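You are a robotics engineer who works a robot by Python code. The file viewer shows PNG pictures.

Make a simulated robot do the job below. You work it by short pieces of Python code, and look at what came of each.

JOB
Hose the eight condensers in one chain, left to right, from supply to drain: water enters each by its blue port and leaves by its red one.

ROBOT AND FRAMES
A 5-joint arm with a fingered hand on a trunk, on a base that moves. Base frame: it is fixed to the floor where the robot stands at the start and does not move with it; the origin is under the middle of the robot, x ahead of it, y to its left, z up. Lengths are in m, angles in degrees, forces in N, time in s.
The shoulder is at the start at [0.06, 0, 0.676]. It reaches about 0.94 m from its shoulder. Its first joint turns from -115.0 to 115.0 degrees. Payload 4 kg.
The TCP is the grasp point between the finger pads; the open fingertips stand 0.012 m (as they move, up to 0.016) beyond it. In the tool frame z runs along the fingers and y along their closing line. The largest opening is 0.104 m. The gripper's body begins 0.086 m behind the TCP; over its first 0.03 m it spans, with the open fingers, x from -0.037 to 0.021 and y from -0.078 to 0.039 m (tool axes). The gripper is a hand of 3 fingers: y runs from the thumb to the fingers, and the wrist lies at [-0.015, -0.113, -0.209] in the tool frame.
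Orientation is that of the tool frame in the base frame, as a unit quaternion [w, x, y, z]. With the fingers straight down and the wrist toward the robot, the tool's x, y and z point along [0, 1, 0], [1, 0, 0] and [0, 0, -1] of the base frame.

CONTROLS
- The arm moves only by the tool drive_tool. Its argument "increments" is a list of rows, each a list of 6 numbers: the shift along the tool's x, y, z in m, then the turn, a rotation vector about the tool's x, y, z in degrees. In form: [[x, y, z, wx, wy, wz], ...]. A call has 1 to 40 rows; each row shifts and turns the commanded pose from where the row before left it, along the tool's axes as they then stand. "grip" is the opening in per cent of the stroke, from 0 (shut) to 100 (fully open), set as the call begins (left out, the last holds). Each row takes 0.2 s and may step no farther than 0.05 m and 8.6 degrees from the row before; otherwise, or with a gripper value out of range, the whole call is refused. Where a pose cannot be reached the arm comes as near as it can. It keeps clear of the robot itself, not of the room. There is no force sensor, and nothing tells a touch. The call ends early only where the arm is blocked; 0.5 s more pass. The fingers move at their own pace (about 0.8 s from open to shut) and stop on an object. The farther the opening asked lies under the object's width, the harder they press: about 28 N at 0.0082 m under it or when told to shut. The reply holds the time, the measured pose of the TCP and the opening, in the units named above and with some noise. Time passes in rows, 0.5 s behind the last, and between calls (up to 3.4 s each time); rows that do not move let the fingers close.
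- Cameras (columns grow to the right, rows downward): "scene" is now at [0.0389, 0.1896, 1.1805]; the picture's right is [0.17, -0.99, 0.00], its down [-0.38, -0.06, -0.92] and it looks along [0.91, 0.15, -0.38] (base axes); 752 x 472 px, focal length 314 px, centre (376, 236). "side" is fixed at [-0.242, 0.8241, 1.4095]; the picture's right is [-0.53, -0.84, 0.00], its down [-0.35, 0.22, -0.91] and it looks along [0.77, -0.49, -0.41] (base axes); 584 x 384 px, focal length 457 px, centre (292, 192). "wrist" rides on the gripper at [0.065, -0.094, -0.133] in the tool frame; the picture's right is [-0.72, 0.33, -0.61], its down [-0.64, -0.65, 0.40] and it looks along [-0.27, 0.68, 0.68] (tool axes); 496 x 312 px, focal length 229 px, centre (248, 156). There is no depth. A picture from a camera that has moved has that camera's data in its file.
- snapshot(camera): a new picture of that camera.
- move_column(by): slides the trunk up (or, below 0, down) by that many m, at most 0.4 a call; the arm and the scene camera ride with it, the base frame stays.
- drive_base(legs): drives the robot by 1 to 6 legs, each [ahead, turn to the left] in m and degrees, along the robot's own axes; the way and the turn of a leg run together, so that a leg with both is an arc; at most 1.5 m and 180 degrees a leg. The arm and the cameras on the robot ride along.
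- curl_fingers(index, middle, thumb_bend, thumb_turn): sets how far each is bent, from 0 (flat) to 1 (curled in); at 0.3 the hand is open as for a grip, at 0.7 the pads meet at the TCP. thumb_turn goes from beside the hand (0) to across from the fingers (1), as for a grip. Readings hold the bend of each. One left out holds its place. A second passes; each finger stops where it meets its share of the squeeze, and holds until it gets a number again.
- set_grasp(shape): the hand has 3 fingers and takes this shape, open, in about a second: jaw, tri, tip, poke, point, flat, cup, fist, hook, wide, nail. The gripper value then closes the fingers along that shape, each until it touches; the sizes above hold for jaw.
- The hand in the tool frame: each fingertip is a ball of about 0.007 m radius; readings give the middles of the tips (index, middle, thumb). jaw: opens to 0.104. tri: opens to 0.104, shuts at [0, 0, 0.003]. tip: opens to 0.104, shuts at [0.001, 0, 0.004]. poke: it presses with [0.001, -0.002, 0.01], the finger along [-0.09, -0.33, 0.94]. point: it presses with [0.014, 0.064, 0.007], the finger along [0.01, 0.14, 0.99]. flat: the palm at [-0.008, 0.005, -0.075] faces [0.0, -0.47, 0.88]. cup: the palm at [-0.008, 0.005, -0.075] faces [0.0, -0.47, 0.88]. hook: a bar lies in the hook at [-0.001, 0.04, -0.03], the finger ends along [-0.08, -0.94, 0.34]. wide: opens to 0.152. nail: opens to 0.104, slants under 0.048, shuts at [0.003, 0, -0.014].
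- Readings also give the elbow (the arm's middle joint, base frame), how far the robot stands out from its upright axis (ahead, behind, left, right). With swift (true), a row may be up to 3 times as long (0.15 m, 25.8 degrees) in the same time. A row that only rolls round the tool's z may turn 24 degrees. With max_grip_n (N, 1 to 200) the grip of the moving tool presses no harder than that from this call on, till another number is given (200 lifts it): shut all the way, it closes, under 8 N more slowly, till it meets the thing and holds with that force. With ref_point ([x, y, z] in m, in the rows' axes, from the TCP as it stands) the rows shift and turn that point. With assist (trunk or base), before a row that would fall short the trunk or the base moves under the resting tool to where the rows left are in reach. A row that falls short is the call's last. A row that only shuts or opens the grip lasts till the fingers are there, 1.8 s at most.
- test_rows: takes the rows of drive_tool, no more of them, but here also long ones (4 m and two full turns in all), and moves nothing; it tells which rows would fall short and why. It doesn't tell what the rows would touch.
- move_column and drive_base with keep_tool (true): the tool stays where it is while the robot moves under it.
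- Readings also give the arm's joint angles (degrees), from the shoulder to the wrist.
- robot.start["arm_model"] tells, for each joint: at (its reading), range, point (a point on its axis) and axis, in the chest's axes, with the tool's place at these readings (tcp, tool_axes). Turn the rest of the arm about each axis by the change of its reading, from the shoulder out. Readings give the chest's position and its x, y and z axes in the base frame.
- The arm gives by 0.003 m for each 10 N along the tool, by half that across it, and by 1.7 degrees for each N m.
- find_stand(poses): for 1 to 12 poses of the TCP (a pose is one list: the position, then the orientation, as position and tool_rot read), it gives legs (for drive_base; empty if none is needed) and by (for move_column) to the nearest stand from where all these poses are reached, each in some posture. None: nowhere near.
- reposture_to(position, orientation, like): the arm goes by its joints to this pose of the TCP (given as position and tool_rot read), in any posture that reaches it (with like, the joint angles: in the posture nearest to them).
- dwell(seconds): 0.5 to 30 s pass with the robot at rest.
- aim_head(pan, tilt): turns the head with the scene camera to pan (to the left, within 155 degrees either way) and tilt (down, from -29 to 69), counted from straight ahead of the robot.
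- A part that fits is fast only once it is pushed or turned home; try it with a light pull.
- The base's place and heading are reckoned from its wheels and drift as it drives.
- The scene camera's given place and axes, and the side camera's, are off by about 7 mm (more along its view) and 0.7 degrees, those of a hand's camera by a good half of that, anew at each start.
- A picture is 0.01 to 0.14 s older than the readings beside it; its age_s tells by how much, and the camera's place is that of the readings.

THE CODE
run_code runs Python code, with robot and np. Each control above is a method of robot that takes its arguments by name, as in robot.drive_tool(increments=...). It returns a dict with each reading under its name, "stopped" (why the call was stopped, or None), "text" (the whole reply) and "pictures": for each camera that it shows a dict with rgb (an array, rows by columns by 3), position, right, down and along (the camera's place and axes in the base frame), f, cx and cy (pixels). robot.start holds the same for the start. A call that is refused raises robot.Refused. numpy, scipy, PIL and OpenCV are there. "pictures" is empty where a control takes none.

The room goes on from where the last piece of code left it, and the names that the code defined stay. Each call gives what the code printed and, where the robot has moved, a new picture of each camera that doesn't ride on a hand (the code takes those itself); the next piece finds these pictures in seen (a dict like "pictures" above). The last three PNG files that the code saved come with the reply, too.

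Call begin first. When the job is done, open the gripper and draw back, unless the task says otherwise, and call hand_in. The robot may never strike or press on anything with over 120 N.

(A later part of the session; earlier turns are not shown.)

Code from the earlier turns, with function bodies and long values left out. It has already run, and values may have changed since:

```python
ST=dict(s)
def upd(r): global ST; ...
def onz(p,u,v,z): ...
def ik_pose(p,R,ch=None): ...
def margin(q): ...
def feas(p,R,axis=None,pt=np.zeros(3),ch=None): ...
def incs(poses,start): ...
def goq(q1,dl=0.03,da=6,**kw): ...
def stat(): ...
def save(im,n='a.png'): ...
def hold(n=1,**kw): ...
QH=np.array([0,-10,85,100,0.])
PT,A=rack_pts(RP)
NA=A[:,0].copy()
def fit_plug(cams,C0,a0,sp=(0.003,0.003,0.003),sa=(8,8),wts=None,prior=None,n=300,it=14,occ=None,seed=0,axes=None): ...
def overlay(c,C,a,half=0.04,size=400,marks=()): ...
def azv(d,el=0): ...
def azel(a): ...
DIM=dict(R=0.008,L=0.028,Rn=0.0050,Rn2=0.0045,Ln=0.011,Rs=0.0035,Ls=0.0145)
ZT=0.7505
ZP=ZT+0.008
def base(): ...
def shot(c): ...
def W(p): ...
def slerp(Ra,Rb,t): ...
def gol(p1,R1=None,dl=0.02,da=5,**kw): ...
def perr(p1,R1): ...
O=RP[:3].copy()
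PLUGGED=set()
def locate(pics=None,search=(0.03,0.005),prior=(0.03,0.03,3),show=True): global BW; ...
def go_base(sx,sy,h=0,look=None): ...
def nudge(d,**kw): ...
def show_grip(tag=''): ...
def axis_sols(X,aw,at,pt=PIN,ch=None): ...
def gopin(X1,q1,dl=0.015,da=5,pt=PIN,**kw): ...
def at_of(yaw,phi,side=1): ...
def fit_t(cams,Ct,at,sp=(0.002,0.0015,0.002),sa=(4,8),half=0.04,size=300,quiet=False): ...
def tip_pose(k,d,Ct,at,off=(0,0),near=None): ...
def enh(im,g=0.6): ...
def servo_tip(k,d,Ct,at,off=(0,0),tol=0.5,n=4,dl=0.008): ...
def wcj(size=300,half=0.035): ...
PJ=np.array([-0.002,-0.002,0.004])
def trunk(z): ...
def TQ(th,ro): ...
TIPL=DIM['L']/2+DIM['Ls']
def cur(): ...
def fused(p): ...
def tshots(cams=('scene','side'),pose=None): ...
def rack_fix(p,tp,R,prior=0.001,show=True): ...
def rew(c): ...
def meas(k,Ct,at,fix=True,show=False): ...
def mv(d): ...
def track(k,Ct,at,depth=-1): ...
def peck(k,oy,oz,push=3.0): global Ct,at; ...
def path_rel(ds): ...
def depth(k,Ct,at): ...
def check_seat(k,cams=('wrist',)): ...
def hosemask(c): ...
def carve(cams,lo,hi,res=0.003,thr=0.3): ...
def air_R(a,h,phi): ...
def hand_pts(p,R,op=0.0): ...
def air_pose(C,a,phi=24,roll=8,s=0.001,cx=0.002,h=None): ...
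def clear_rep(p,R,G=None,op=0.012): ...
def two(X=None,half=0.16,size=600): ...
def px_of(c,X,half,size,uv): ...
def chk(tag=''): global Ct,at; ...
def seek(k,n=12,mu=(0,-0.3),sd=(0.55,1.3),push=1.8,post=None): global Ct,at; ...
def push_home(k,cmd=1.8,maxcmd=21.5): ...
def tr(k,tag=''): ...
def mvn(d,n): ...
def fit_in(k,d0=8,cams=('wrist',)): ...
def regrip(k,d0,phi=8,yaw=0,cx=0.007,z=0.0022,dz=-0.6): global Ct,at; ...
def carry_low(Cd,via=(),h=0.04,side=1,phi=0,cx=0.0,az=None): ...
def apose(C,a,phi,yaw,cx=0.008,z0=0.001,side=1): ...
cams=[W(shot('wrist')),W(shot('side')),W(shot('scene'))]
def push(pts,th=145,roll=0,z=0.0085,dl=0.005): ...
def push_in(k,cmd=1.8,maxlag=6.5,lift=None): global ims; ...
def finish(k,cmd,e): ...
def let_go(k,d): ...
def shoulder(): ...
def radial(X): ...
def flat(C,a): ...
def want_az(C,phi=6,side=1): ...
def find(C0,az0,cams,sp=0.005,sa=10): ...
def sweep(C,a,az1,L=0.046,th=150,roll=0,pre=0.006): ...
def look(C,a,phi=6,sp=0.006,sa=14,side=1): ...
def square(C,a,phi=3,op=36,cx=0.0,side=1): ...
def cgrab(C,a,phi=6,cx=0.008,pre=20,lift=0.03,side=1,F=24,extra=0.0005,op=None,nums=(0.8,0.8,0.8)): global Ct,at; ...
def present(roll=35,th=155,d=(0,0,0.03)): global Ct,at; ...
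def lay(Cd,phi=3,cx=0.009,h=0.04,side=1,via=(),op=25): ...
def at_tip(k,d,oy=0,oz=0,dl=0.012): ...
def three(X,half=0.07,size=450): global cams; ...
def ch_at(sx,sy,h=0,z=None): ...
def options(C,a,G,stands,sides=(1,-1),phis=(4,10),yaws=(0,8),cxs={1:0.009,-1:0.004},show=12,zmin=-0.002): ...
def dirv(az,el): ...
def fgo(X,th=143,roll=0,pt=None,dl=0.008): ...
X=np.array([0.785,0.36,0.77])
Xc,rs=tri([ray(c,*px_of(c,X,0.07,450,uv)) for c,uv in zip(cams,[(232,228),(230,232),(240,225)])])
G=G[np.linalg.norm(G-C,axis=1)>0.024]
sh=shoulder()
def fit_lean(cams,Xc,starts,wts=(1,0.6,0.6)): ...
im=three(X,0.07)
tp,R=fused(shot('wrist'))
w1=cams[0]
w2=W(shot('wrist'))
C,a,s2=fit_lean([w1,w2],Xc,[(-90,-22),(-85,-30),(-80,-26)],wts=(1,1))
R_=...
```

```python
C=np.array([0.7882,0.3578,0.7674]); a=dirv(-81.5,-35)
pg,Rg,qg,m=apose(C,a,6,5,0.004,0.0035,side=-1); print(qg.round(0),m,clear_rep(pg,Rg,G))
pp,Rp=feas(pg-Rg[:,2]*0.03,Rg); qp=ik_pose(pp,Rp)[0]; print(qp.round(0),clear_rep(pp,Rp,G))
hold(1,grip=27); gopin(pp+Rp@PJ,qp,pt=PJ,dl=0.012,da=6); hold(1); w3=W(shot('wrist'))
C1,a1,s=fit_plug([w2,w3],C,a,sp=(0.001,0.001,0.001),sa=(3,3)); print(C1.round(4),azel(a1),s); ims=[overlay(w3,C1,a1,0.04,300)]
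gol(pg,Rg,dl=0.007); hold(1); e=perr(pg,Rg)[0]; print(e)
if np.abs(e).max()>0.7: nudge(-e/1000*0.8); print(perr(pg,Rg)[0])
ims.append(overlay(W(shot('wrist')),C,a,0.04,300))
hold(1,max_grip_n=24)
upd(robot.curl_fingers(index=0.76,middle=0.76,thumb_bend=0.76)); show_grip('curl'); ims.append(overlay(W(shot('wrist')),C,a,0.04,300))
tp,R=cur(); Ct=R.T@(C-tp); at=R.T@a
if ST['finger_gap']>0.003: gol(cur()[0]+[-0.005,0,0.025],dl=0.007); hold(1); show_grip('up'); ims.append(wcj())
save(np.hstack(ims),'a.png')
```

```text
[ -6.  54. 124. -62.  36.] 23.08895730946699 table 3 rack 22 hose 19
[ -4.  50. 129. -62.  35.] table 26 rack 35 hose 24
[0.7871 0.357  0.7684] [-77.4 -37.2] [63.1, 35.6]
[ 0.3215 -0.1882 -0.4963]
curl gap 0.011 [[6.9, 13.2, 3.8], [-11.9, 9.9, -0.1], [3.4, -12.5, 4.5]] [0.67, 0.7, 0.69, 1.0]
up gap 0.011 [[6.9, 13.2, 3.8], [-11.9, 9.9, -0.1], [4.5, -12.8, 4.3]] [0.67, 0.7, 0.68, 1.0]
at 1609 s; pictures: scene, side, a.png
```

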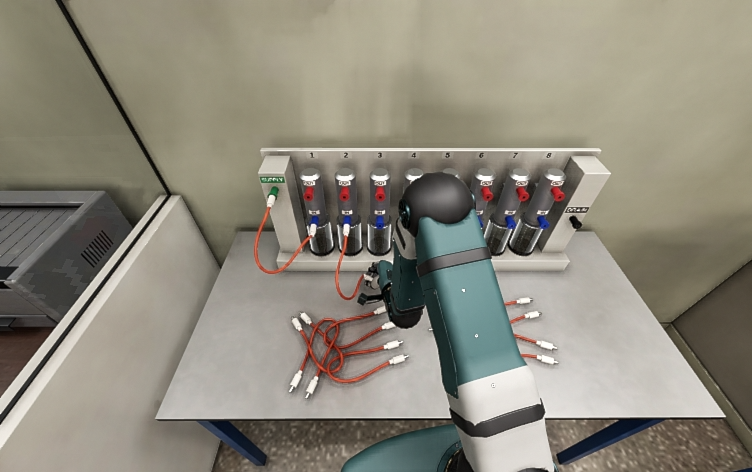

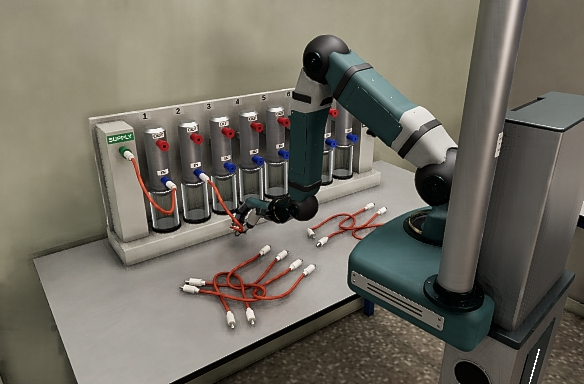

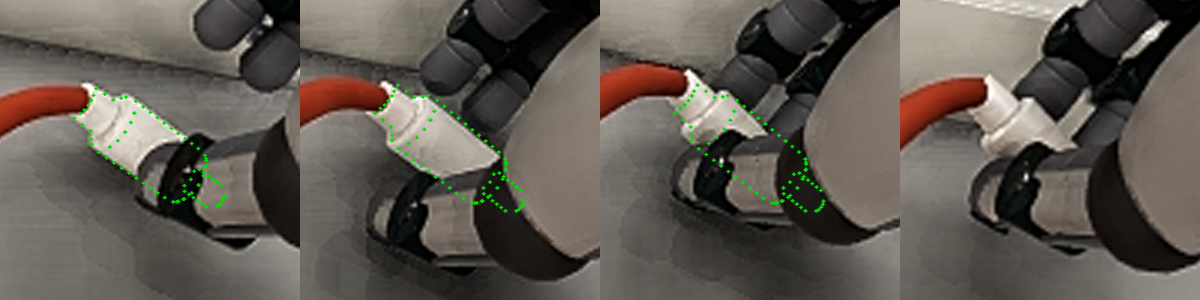

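```python
gopin([0.73,0.31,0.87],TQ(140,10),pt=PJ,dl=0.012,da=5); hold(1); show_grip()
cs1=tshots(); Ct,at,im1=fit_t(cs1,Ct,at,sp=(0.003,0.002,0.002),sa=(6,8))
gopin([0.64,0.35,0.97],TQ(160,-50),pt=PJ,dl=0.012,da=5); show_grip()
gopin([0.63,0.46,1.07],TQ(170,-105),pt=PJ,dl=0.012,da=5); hold(1); show_grip()
cs2=tshots(); Ct,at,im2=fit_t(cs2,Ct,at,sp=(0.002,0.002,0.002),sa=(5,6))
save(np.vstack([np.hstack(im1),np.hstack(im2)]),'a.png'); save(two([0.70,0.45,1.0],0.18,450),'b.png')
```

```text
gap 0.0108 [[6.9, 13.2, 3.8], [-11.9, 9.9, -0.1], [4.5, -12.8, 4.3]] [0.67, 0.71, 0.69, 1.0]
in hand C [-1.2 -1.5  1.8] yaw,phi [-7.  -0.4] tip [-29.1  -5.    1.6] [25.5, 22.8, 26.0]
 gap 0.0111 [[6.9, 13.2, 3.8], [-11.3, 7.5, -0.8], [5.2, -13.3, 3.4]] [0.67, 0.71, 0.69, 0.99]
 gap 0.0111 [[6.5, 12.6, 1.3], [-10.7, 6.6, -1.5], [5.2, -13.3, 3.4]] [0.67, 0.72, 0.69, 0.99]
in hand C [-1.4 -1.5  5. ] yaw,phi [-15.4  -9.6] tip [-28.   -8.9   0.5] [24.6, 29.8, 21.5]
at 1623 s; pictures: scene, side, a.png, b.png
```

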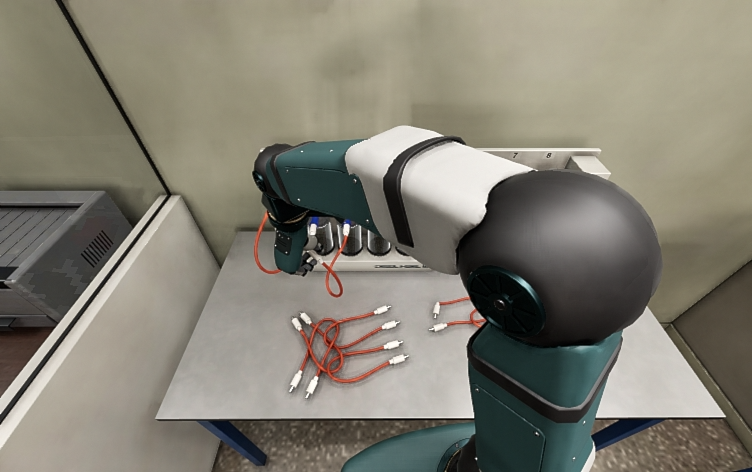

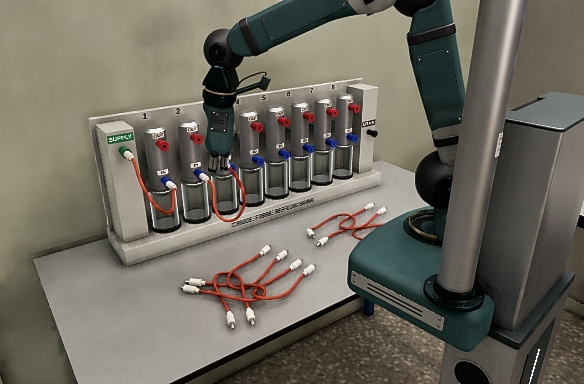

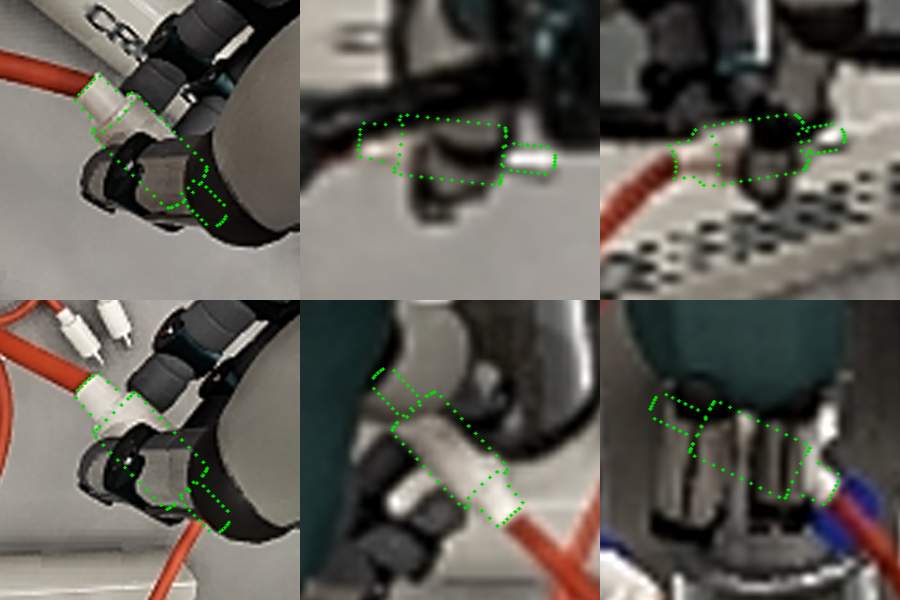

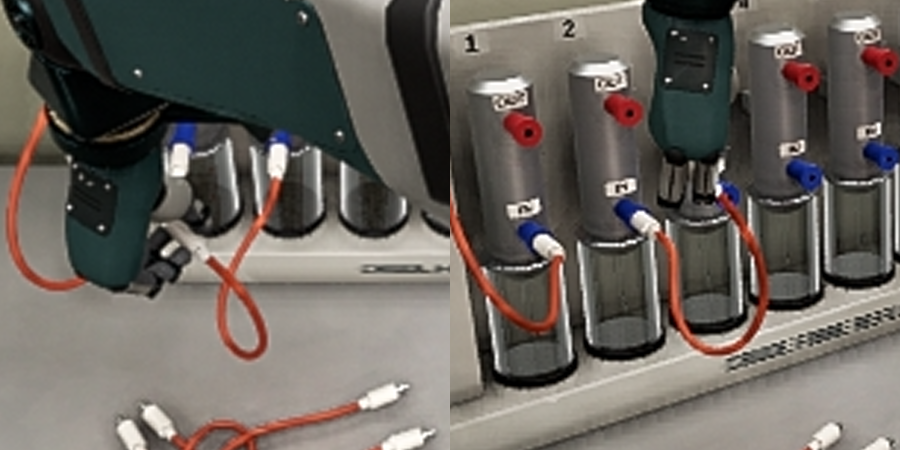

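```python
upd(robot.curl_fingers(middle=0.68)); show_grip()
gopin([0.66,0.47,1.07],TQ(172,-60),pt=PJ,dl=0.012,da=5); hold(1); show_grip()
cs2=tshots(); Ct,at,im2=fit_t(cs2,Ct,at_of(-8,-6,-1),sp=(0.002,0.002,0.002),sa=(6,6))
save(np.hstack(im2),'a.png')
for z in (1.08,1.15,1.22):
    ch=ch_at(*shoulder()[:2],base()[2],z)
    print(z,[(o[2].round(0),round(o[3],1)) for o in axis_sols(PT['R1']+NA*0.01,NA,at,Ct+at*TIPL,ch)])
```

```text
gap 0.0001 [[7.3, 8.7, 0.7], [-11.3, 10.1, -2.3], [1.7, 0.9, -0.9]] [0.71, 0.71, 0.73, 1.0]
 gap 0.0001 [[7.3, 8.7, 0.7], [-11.3, 10.1, -2.3], [1.0, 1.7, -1.5]] [0.71, 0.71, 0.72, 1.0]
in hand C [-7.9 -3.7  4.7] yaw,phi [-6.5 -8.7] tip [-35.5  -6.9   0.5] [9.0, 22.0, 10.5]
1.08 [(array([ -18.,  105.,   12., -129.,   63.]), -14.1), (array([-24.,  69.,  12., 112., -57.]), np.float64(-17.5))]
1.15 [(array([ -18.,  110.,   12., -134.,   63.]), np.float64(-19.7)), (array([-24.,  74.,  12., 107., -57.]), np.float64(-13.0))]
1.22 [(array([ -18.,  114.,   12., -139.,   63.]), np.float64(-29.7)), (array([-24.,  79.,  12., 101., -57.]), np.float64(-10.4))]
at 1630 s; pictures: scene, side, a.png
```

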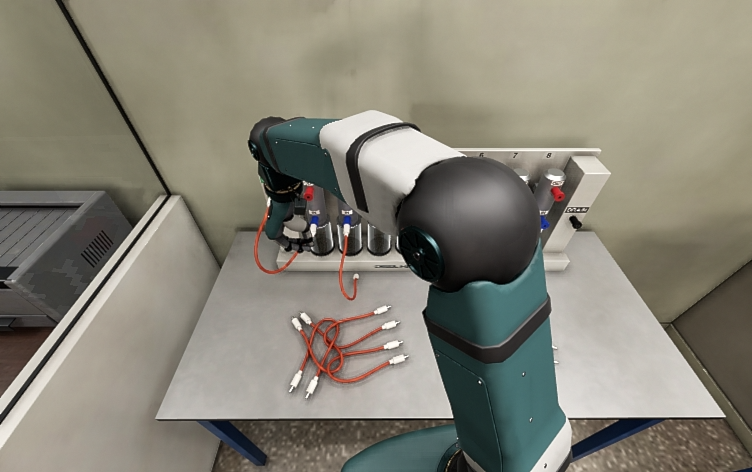

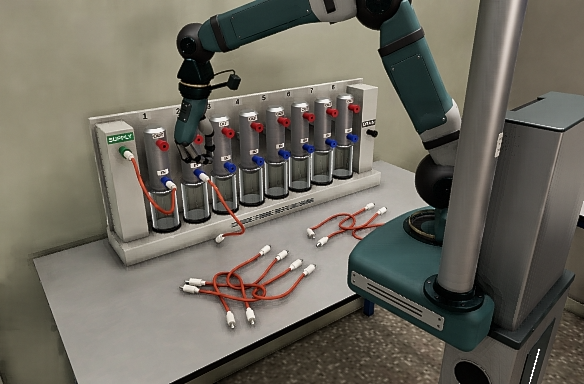

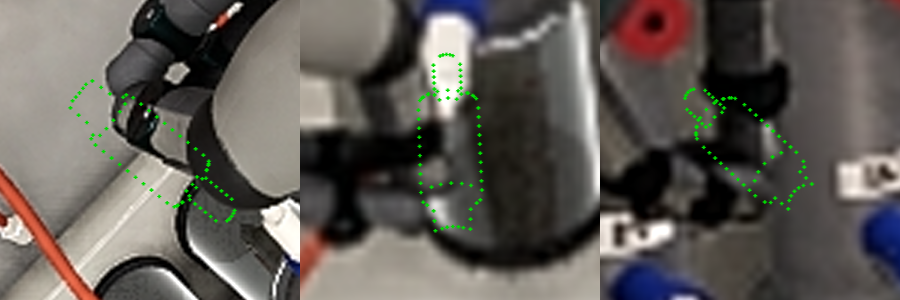

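```python
hold(1,grip=30); gopin([0.60,0.40,1.12],TQ(170,-20),pt=PJ,dl=0.03,da=8); goq(QH,dl=0.04,da=8)
trunk(1.02); go_base(0.275,0.28,10,look=[0.8,0.42,0.9]); stat()
Ct=np.array([0.008,-0.0005,0.003]); at=at_of(3,8)
o=tip_pose('B2',-0.0142,Ct,at); print(o[2].round(0),clear_rep(o[0],o[1])); pg,Rg=o[0],o[1]
pp,Rp=feas(pg-Rg[:,2]*0.035-NA*0.01,Rg); qp=ik_pose(pp,Rp)[0]
gopin(pp+Rp@PJ+[-0.06,-0.06,0.08],qp,pt=PJ,dl=0.03,da=8); gopin(pp+Rp@PJ,qp,pt=PJ,dl=0.015,da=8); hold(1)
Cw,aw,im=fit_in('B2',14); save(im,'a.png')
```

```text
locate n [14] shift mm/deg [ 1.53 -1.51 -0.03] med px 0.05
locate n [14] shift mm/deg [-0.08  0.17 -0.01] med px 0.05
shoulder [0.2741 0.2828 1.0192] [ 0.2152  0.2713 11.0473]
t 1645.6 p [0.5632 0.3561 1.2496] q [-0.3 -9.8 84.9 99.8  0. ] gap 0.0301 chest [0.2073, 0.2686, 1.0192] base [0.2071, 0.2686, 13.1]
[ -0.  25.  93.  54. 100.] table 176 rack -40
Traceback (most recent call last):
  File "code198", line 6, in <module>
    gopin(pp+Rp@PJ+[-0.06,-0.06,0.08],qp,pt=PJ,dl=0.03,da=8); gopin(pp+Rp@PJ,qp,pt=PJ,dl=0.015,da=8); hold(1)
    ~~~~~^^^^^^^^^^^^^^^^^^^^^^^^^^^^^^^^^^^^^^^^^^^^^^^^^^^
  File "code44", line 29, in gopin
    return send(P,**kw)
  File "code75", line 8, in send
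    r=upd(robot.drive_tool(increments=rows[i:i+40],**kw))
          ~~~~~~~~~~~~~~~~^^^^^^^^^^^^^^^^^^^^^^^^^^^^^^
Refused: row 1 steps farther than a row can; nothing moved
at 1646 s; pictures: scene, side
```

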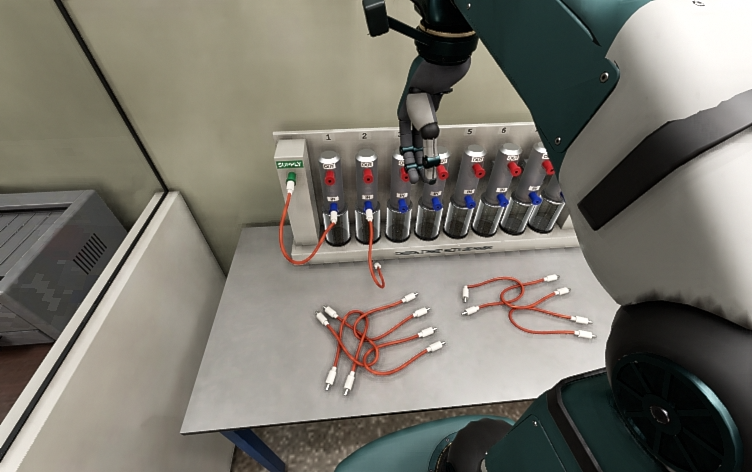

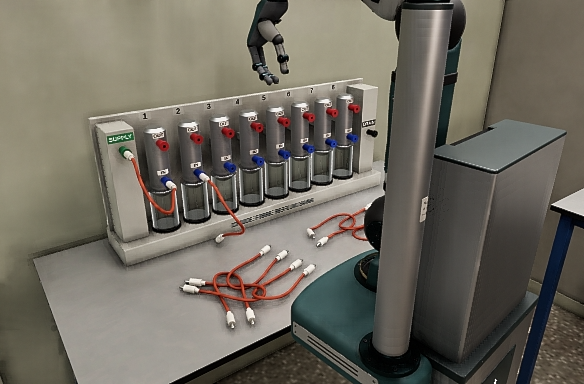

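```python
from scipy.spatial.transform import Rotation as Rot
def send(poses,start=None,tol=0.008,**kw):
    for p,R in poses:
        q,e,x=ik_pose(p,R)
        if margin(q)<0 or x>-0.0005: raise RuntimeError('out of reach %s %.3f'%(q,x))
    st=start or cur(); P=[]; last=st
    for p,R in poses:
        n=int(max(1,np.ceil(np.linalg.norm(p-last[0])/0.048),np.ceil(np.degrees(Rot.from_matrix(last[1].T@R).magnitude())/8.4)))
        P+=[(last[0]+(p-last[0])*k/n,slerp(last[1],R,k/n)) for k in range(1,n)]+[(p,R)]; last=(p,R)
    rows=incs(P,st)
    for i in range(0,len(rows),40):
        r=upd(robot.drive_tool(increments=rows[i:i+40],**kw))
        if r['stopped']: raise RuntimeError('stopped: '+r['text'][-300:])
    err=np.linalg.norm(cur()[0]-poses[-1][0])
    if err>tol: raise RuntimeError('missed by %.4f: %s'%(err,r['text'][-200:]))
    return r
gopin(pp+Rp@PJ+[-0.05,-0.06,0.08],qp,pt=PJ,dl=0.03,da=7); gopin(pp+Rp@PJ,qp,pt=PJ,dl=0.015,da=7); hold(1)
Cw,aw,im=fit_in('B2',14); save(im,'a.png')
```

```text
B2 tip [14.6 -0.3 -0.9] ang [-0.7 -1.9] [27.4]
at 1651 s; pictures: scene, side, a.png
```

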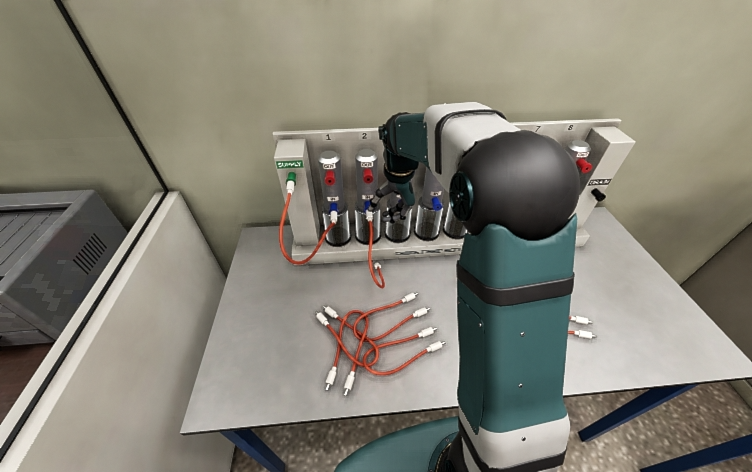

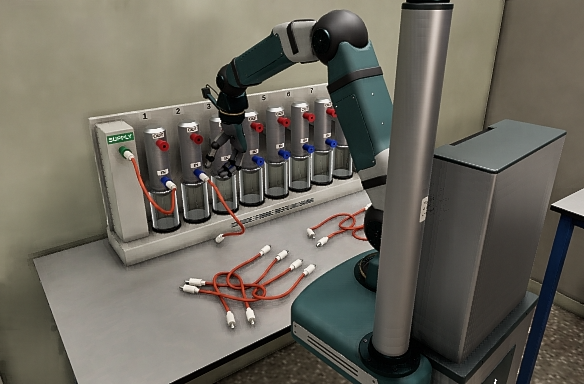

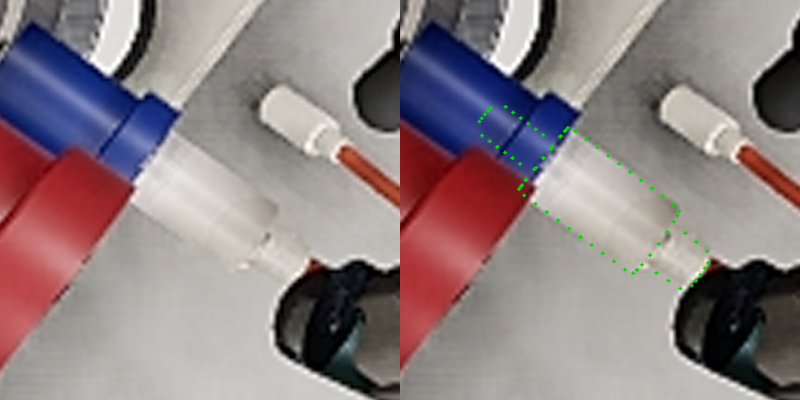

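```python
def regrip(k,d0,phi=8,yaw=0,cx=0.007,z=0.0022,dz=-0.6,curl=False):
    global Ct,at
    Ct=np.array([cx,-0.0005,z]); at=at_of(yaw,phi)
    o=tip_pose(k,-d0/1000,Ct,at,off=(0,dz/1000)); print(o[2].round(0)); gol(o[0],o[1],dl=0.006); hold(1)
    for i in range(4):
        e=meas(k,Ct,at)[0]-[d0,0,dz]
        if np.abs(e).max()<0.45: break
        mv(-e*0.75)
    print('err',e.round(2))
    if curl: hold(1,grip=21,max_grip_n=24); upd(robot.curl_fingers(index=0.78,middle=0.78,thumb_bend=0.78))
    else: hold(1,grip=0,max_grip_n=24); hold(2)
    show_grip('shut')
regrip('B2',14.2,phi=7,yaw=2,cx=0.006,z=0.003,dz=0,curl=True)
ims=[]
for d in (2,2,2,3,4,6):
    mvn([-d,0,0],2); e,e2=tr('B2')
    if ST['finger_gap']<0.003: break
show_grip(); save(np.hstack(ims),'a.png')
```

```text
[ -0.  26.  91.  57. 100.]
err [-0.29 -0.11  0.01]
shut gap 0.0102 [[7.1, 13.0, 3.3], [-8.6, 9.6, 0.7], [2.0, -12.5, 2.8]] [0.66, 0.7, 0.68, 1.0]
 rigid [11.6 -0.2 -0.2] seen [10.9 -0.2 -0.1] [0.5 0.4] 11.5 0.01
 rigid [11.5 -0.2 -0.1] seen [11.3 -0.2 -0.1] [0.3 0.5] 10.1 0.0099
 rigid [10.3 -0.2 -0. ] seen [10.2 -0.2  0.1] [0.4 0.6] 10.6 0.0102
 rigid [ 9.  -0.   0.4] seen [ 7.   2.1 -1.5] [ 4.4 -3.5] 15.4 0.0096
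 rigid [4.9 0.2 0.3] seen [4.9 0.6 0.6] [-0.2  1. ] 8.5 0.0095
 rigid [-5.1 -0.2  0.1] seen [-2.5  0.  -2.6] [-0.3 -3.3] 26.5 0.0095
 gap 0.0095 [[7.1, 13.0, 3.3], [-10.3, 8.7, 1.2], [4.7, -11.3, 2.7]] [0.66, 0.71, 0.68, 1.0]
at 1661 s; pictures: scene, side, a.png
```

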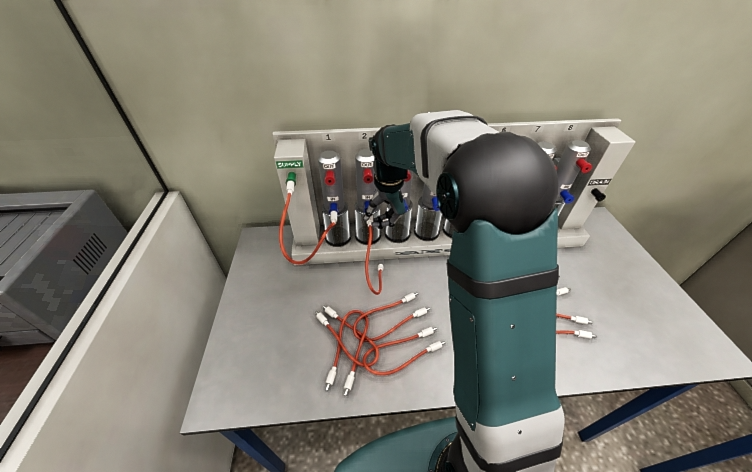

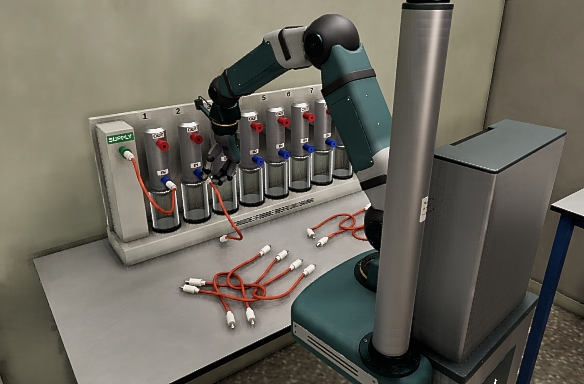

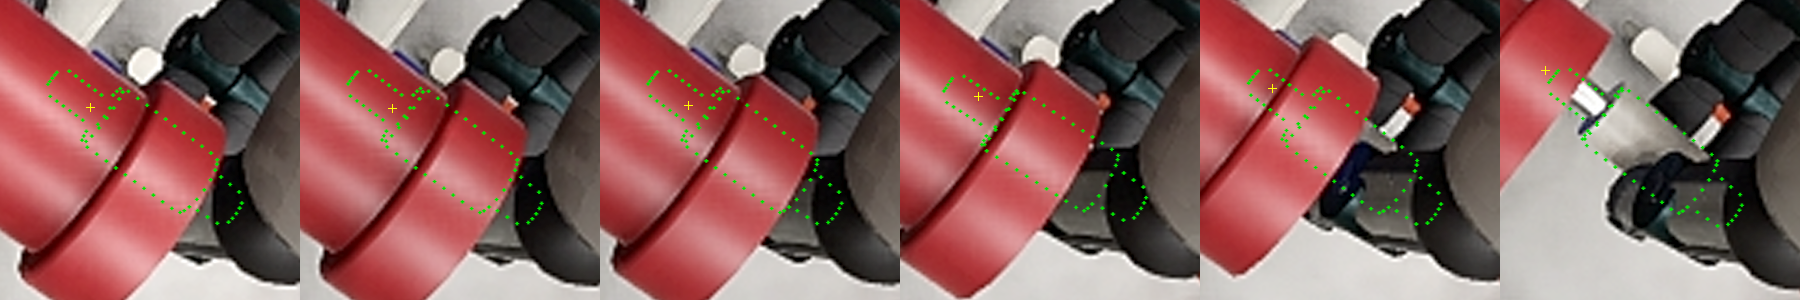

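```python
PLUGGED.discard('B2'); mvn([-25,0,0],3); ims=[chk('out')]
gopin([0.73,0.41,0.90],TQ(160,55),pt=PJ,dl=0.012,da=5); ims.append(chk('mid'))
C,a=lay([0.72,0.44],phi=5,cx=0.011)
gol(cur()[0]+[0.0,-0.03,0.04]); hold(1)
save(np.hstack(ims),'a.png'); save(three([0.75,0.39,0.76],0.13),'b.png')
```

```text
out C [ 8.4 -0.2  4.6] yaw,phi [8.1 8.7] tip [35.8  3.8  8.8] 42.5 gap 0.0095 [0.66, 0.71, 0.68, 1.0]
mid C [ 8.6 -0.2  4.8] yaw,phi [9.5 9. ] tip [35.9  4.4  9.1] 37.2 gap 0.0095 [0.66, 0.71, 0.68, 1.0]
over gap 0.0095 [[7.1, 13.0, 3.3], [-9.5, 8.6, 0.3], [4.7, -11.3, 2.7]] [0.66, 0.71, 0.68, 1.0]
at 1673 s; pictures: scene, side, a.png, b.png
```

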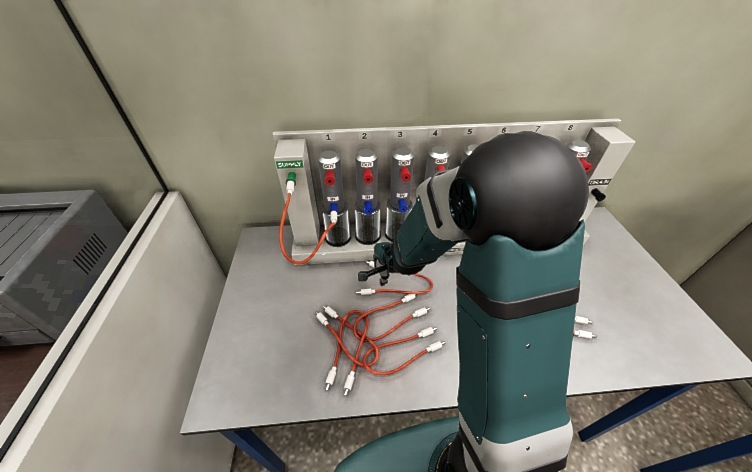

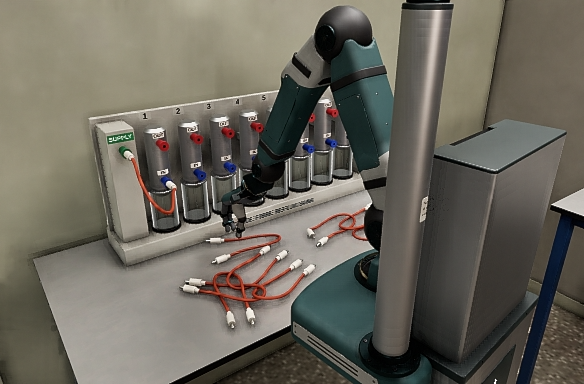

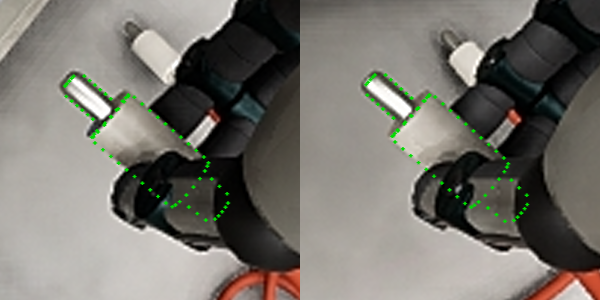

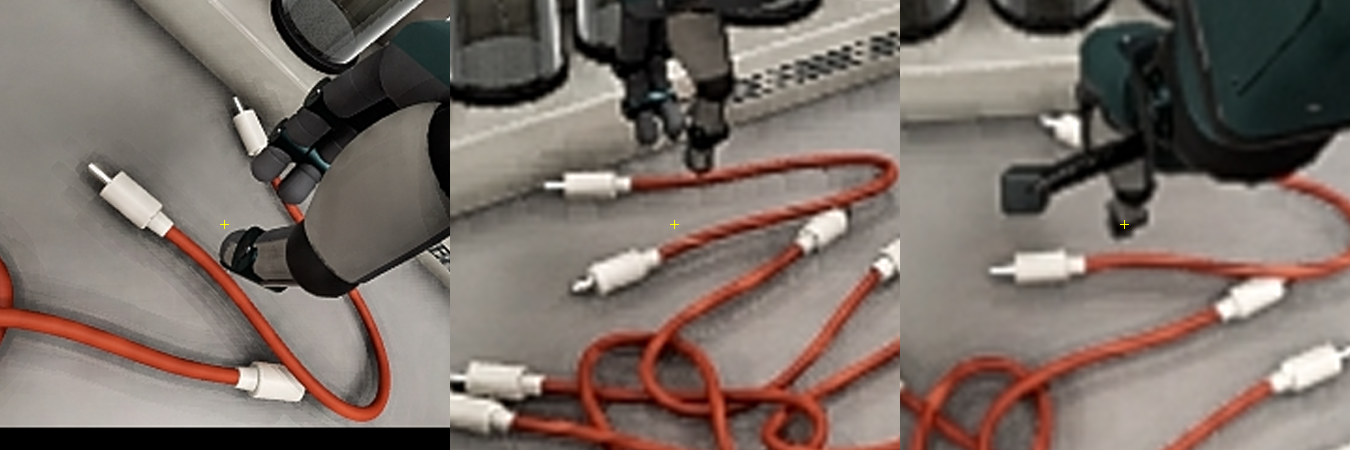

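```python
C,a=flat(*find(onz(cams[1],215,241,ZP),65,cams[:2]))
n_=azv(azel(a)[0]-90); P0=C-a*0.004+n_*0.0175; print(P0,'to foot',-(P0-O)@NA)
push([P0,P0+azv(168)*0.02,P0+azv(165)*0.05],th=128)
C,a,im,s=look(C+azv(166)*0.047,azv(72),6); save(im,'a.png')
```

```text
plug [0.8203 0.4125 0.7589] [59.5 -1.2] [56.8, 62.5]
[0.8333 0.4002 0.7585] to foot 0.010749660831726938
look [0.7804 0.431  0.7585] az 76.6 [69.1] want 95.5
at 1688 s; pictures: scene, side, a.png
```

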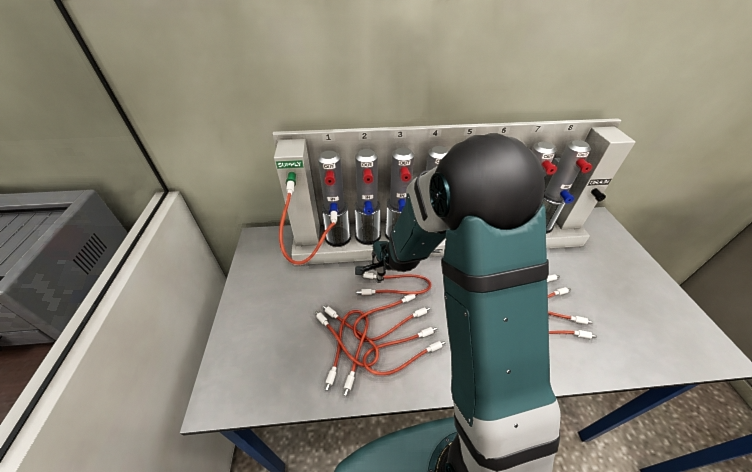

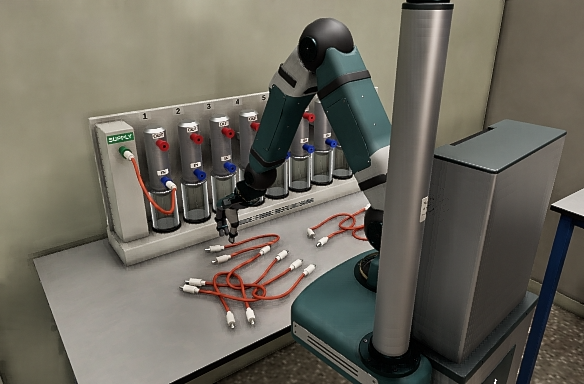

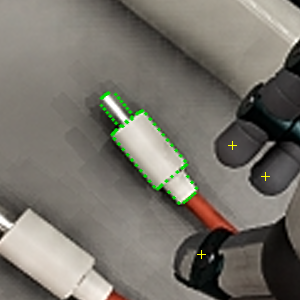

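```python
pg,Rg,ims=cgrab(C,a,7,0.008,pre=23,op=28)
if ST['finger_gap']>0.003: ims+=present(d=(-0.02,0,0.03),roll=30)
save(np.hstack(ims),'a.png')
```

```text
yaw off 17.7 [ -2.  35. 122. -16.  11.] table -1 rack 9
down [ 0.6572  0.075  -0.0989] tips [8.3411 7.3941 8.0824]
curl gap 0.0095 [[7.8, 10.6, 1.4], [-11.8, 4.7, -3.3], [3.2, -14.5, 3.1]] [0.7, 0.72, 0.66, 1.0]
up gap 0.0094 [[7.1, 9.7, 1.9], [-9.3, 5.9, -2.3], [4.3, -13.9, 2.7]] [0.7, 0.72, 0.66, 1.0]
grab C [13.8 -1.1  6. ] yaw,phi [8.1 6.6] tip [41.4  2.9  9.2] 44.8 gap 0.0094 [0.7, 0.72, 0.66, 1.0]
in hand C [13.7 -1.7  6.1] yaw,phi [9.2 9.8] tip [41.   2.8 10.8] [32.0, 37.8, 40.7]
 gap 0.0095 [[7.1, 9.7, 1.9], [-9.3, 5.9, -2.3], [4.3, -13.9, 2.7]] [0.7, 0.72, 0.66, 1.0]
at 1697 s; pictures: scene, side, a.png
```

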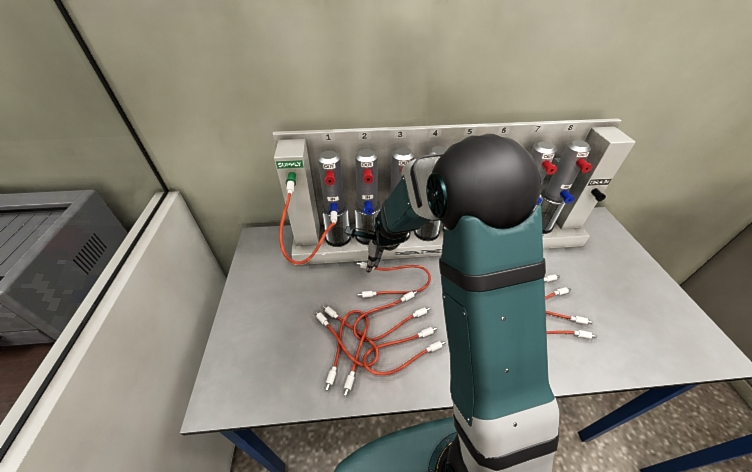

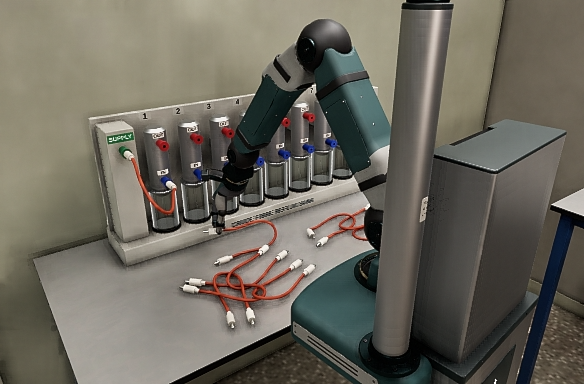

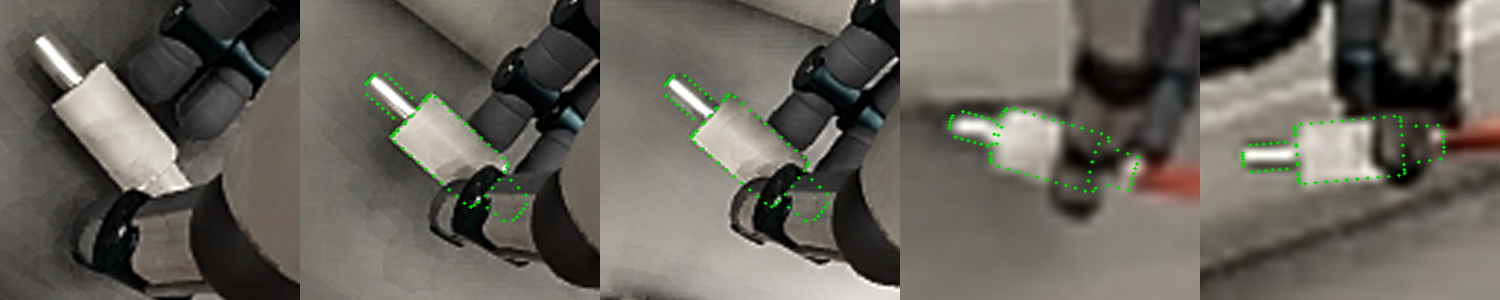

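```python
gopin([0.76,0.40,0.90],TQ(160,55),pt=PJ,dl=0.012,da=5); t1=two([0.75,0.42,0.84],0.18,400); ims=[chk('a')]
at_tip('B2',0.03,-0.01,0.0); hold(2); t2=two([0.75,0.42,0.84],0.18,400); ims.append(chk('b'))
save(np.vstack([t1,t2]),'b.png'); save(np.hstack(ims),'a.png')
```

```text
a C [13.4 -1.3  6.1] yaw,phi [11.1 11.3] tip [40.4  4.1 11.5] 36.0 gap 0.0094 [0.7, 0.72, 0.66, 1.0]
b C [13.1 -1.3  6.3] yaw,phi [11.9 12.8] tip [39.9  4.5 12.4] 37.1 gap 0.0094 [0.7, 0.72, 0.66, 1.0]
at 1703 s; pictures: scene, side, b.png, a.png
```

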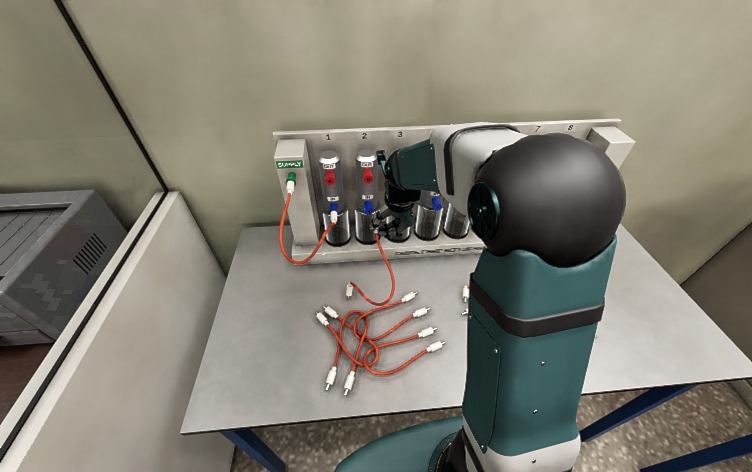

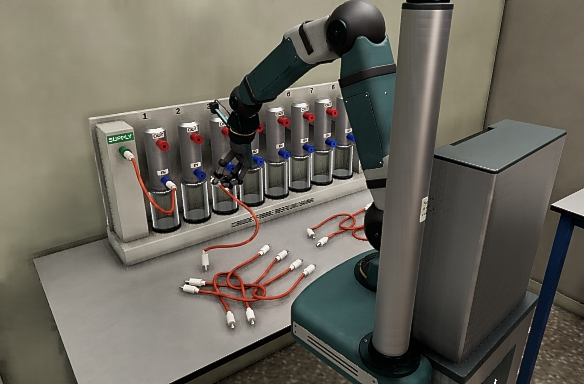

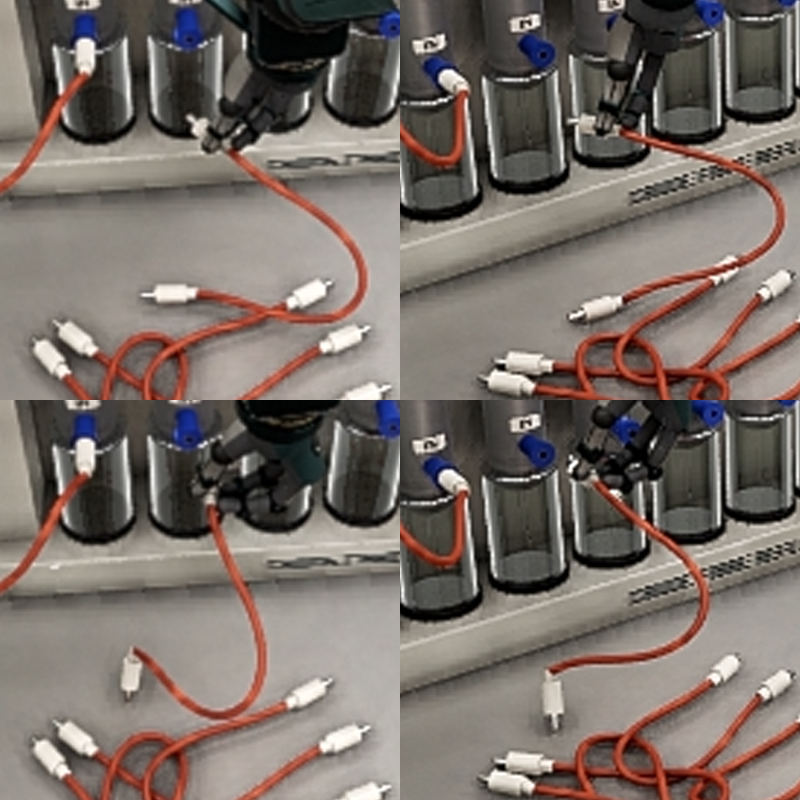

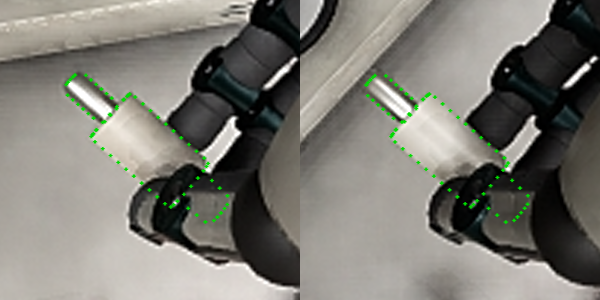

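```python
at_tip('B2',0.03,-0.01,0.045); at_tip('B2',0.015,0.035,0.045); hold(3); t0=two([0.75,0.46,0.84],0.16,400)
at_tip('B2',0.015,0.035,-0.005); at_tip('B2',0.015,0.0,-0.003); hold(1); t1=two([0.75,0.46,0.84],0.16,400)
cs=tshots(); Ct,at,im2=fit_t(cs,Ct,at,sp=(0.001,0.001,0.001),sa=(2,3)); show_grip()
servo_tip('B2',0.007,Ct,at,n=0); hold(1)
ok,ims,post=seek('B2',10,mu=(0,-1.2)); print(ok)
save(np.vstack([t0,t1]),'b.png')
if ok: cmd,e,e2=push_in('B2'); show_grip(); save(np.hstack(ims[-5:]),'c.png')
```

```text
in hand C [13.6 -0.9  6.8] yaw,phi [8.5 8.1] tip [41.1  3.3 10.7] [44.2, 21.6, 33.8]
 gap 0.0094 [[7.1, 9.7, 1.9], [-9.3, 5.9, -2.3], [4.3, -13.9, 2.7]] [0.7, 0.72, 0.66, 1.0]
peck (np.float64(0.0), np.float64(-1.2)) from [-2.  -0.5 -1.5] rigid [ 2.  -0.3 -1.4] seen [ 2.2 -0.  -1.3] [-0.2  0.1] 39.1 0.0094
True
start rigid [ 1.9 -0.3 -1.6] seen [ 2.1 -0.2 -1.7] [-0.6 -0.2] 38.5 0.0094
cmd 4.3 rigid [ 3.2 -0.4 -1.9] seen [ 3.   0.2 -2.2] [ 0.5 -0.7] 39.1 0.0094
cmd 6.8 rigid [ 4.6 -0.6 -0.2] seen [ 4.4 -0.4 -0.1] [-0.2 -0.4] 30.5 0.0094
cmd 9.3 rigid [ 7.3 -0.6 -0.2] seen [ 6.9 -0.  -0.3] [ 0.7 -0.7] 31.2 0.0094
cmd 11.3 rigid [ 8.  -0.3 -0.1] seen [ 7.6 -0.  -0.4] [ 0.2 -0.9] 30.4 0.0094
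cmd 13.3 rigid [ 9.6 -0.2 -0.2] seen [ 8.6  0.3 -0.6] [ 0.4 -1. ] 29.5 0.0094
cmd 15.3 rigid [11.  -0.7 -0.2] seen [10.5 -0.7  0.2] [-0.7 -0. ] 15.7 0.0094
cmd 17.3 rigid [11.9 -0.9  0.2] seen [12.   0.1 -0.1] [ 0.9 -1.2] 20.3 0.0095
cmd 19.3 rigid [15.6 -0.9 -0.4] seen [14.9 -0.8 -0. ] [-1.  -0.1] 12.2 0.0095
cmd 21.3 rigid [16.6 -0.6 -0.5] seen [15.8 -0.5 -0.5] [-0.7 -0.8] 13.1 0.0095
cmd 23.3 rigid [17.5 -0.8 -0.5] seen [17.6 -0.3 -0.5] [-0.3 -0.8] 12.9 0.0096
 gap 0.0096 [[6.9, 8.4, 2.5], [-9.3, 5.9, -2.3], [0.8, -13.7, 3.1]] [0.7, 0.72, 0.66, 1.0]
at 1724 s; pictures: scene, side, b.png, c.png
```

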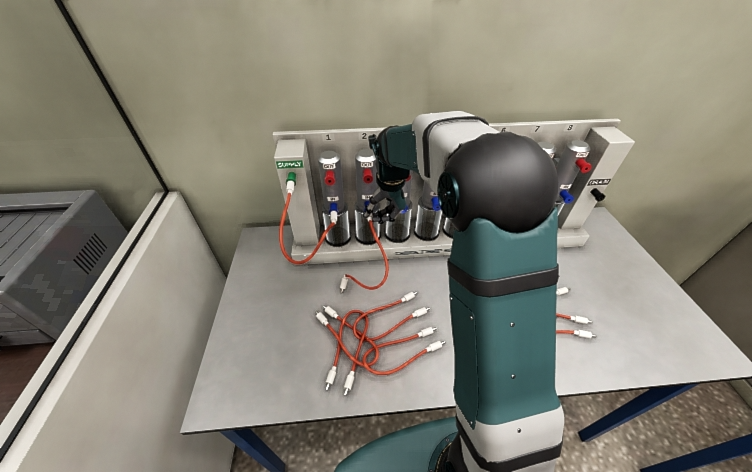

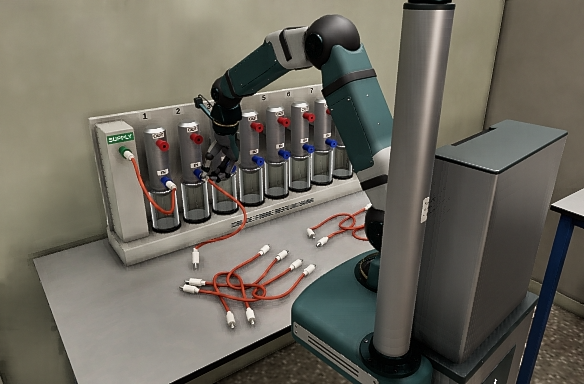

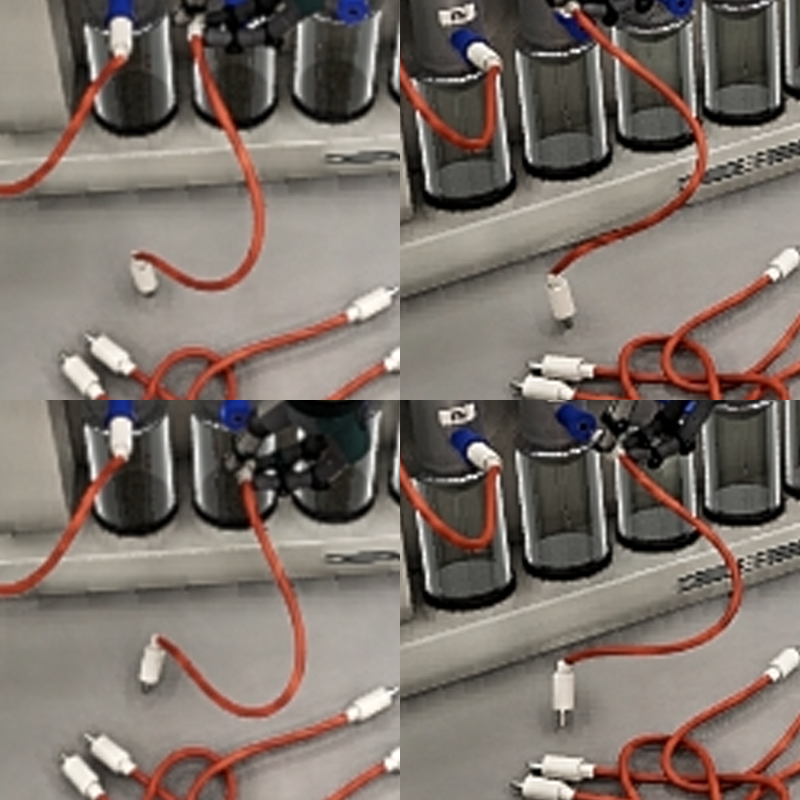

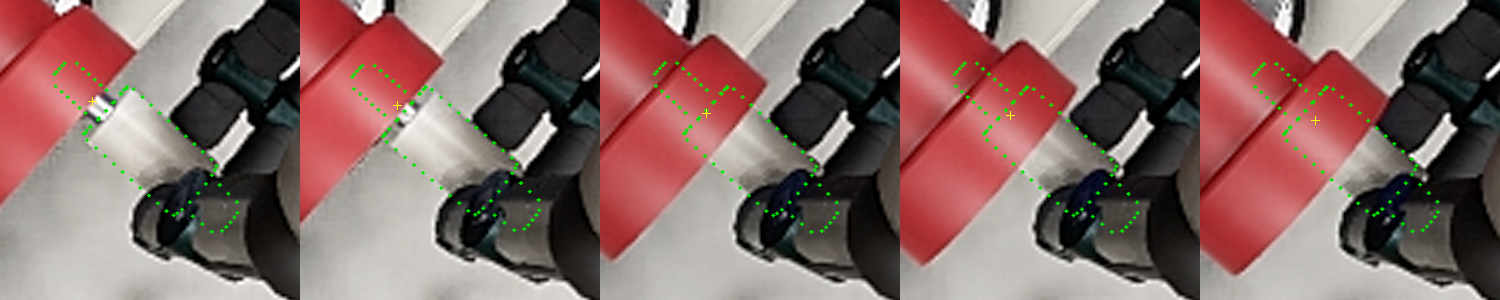

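```python
dep,im=finish('B2',cmd,e); save(im,'a.png'); print(dep)
if dep>13.2: PLUGGED.add('B2')
p,R=cur(); gopin(p+[-0.02,-0.03,0.09],TQ(168,80),pt=PJ,dl=0.015,da=7)
gopin([0.60,0.38,1.02],TQ(160,20),pt=PJ,dl=0.02,da=7); gopin([0.61,0.47,0.90],TQ(145,-25),pt=PJ,dl=0.02,da=7); hold(2)
X=np.array([0.735,0.505,0.775]); save(three(X,0.07),'b.png')
```

```text
relaxed rigid [16.7 -0.8 -0.1] seen [17.3 -0.2 -0.3] [-0.5 -0.7] 12.3 0.0095
pull rigid [15.9 -0.4  0.3] seen [15.7 -0.5  1.1] [-1.9  1. ] 11.0 0.0094
B2 tip [14.3  0.1  0.2] ang [-0.1  0.5] [38.6]
14.264956103326343
at 1737 s; pictures: scene, side, a.png, b.png
```

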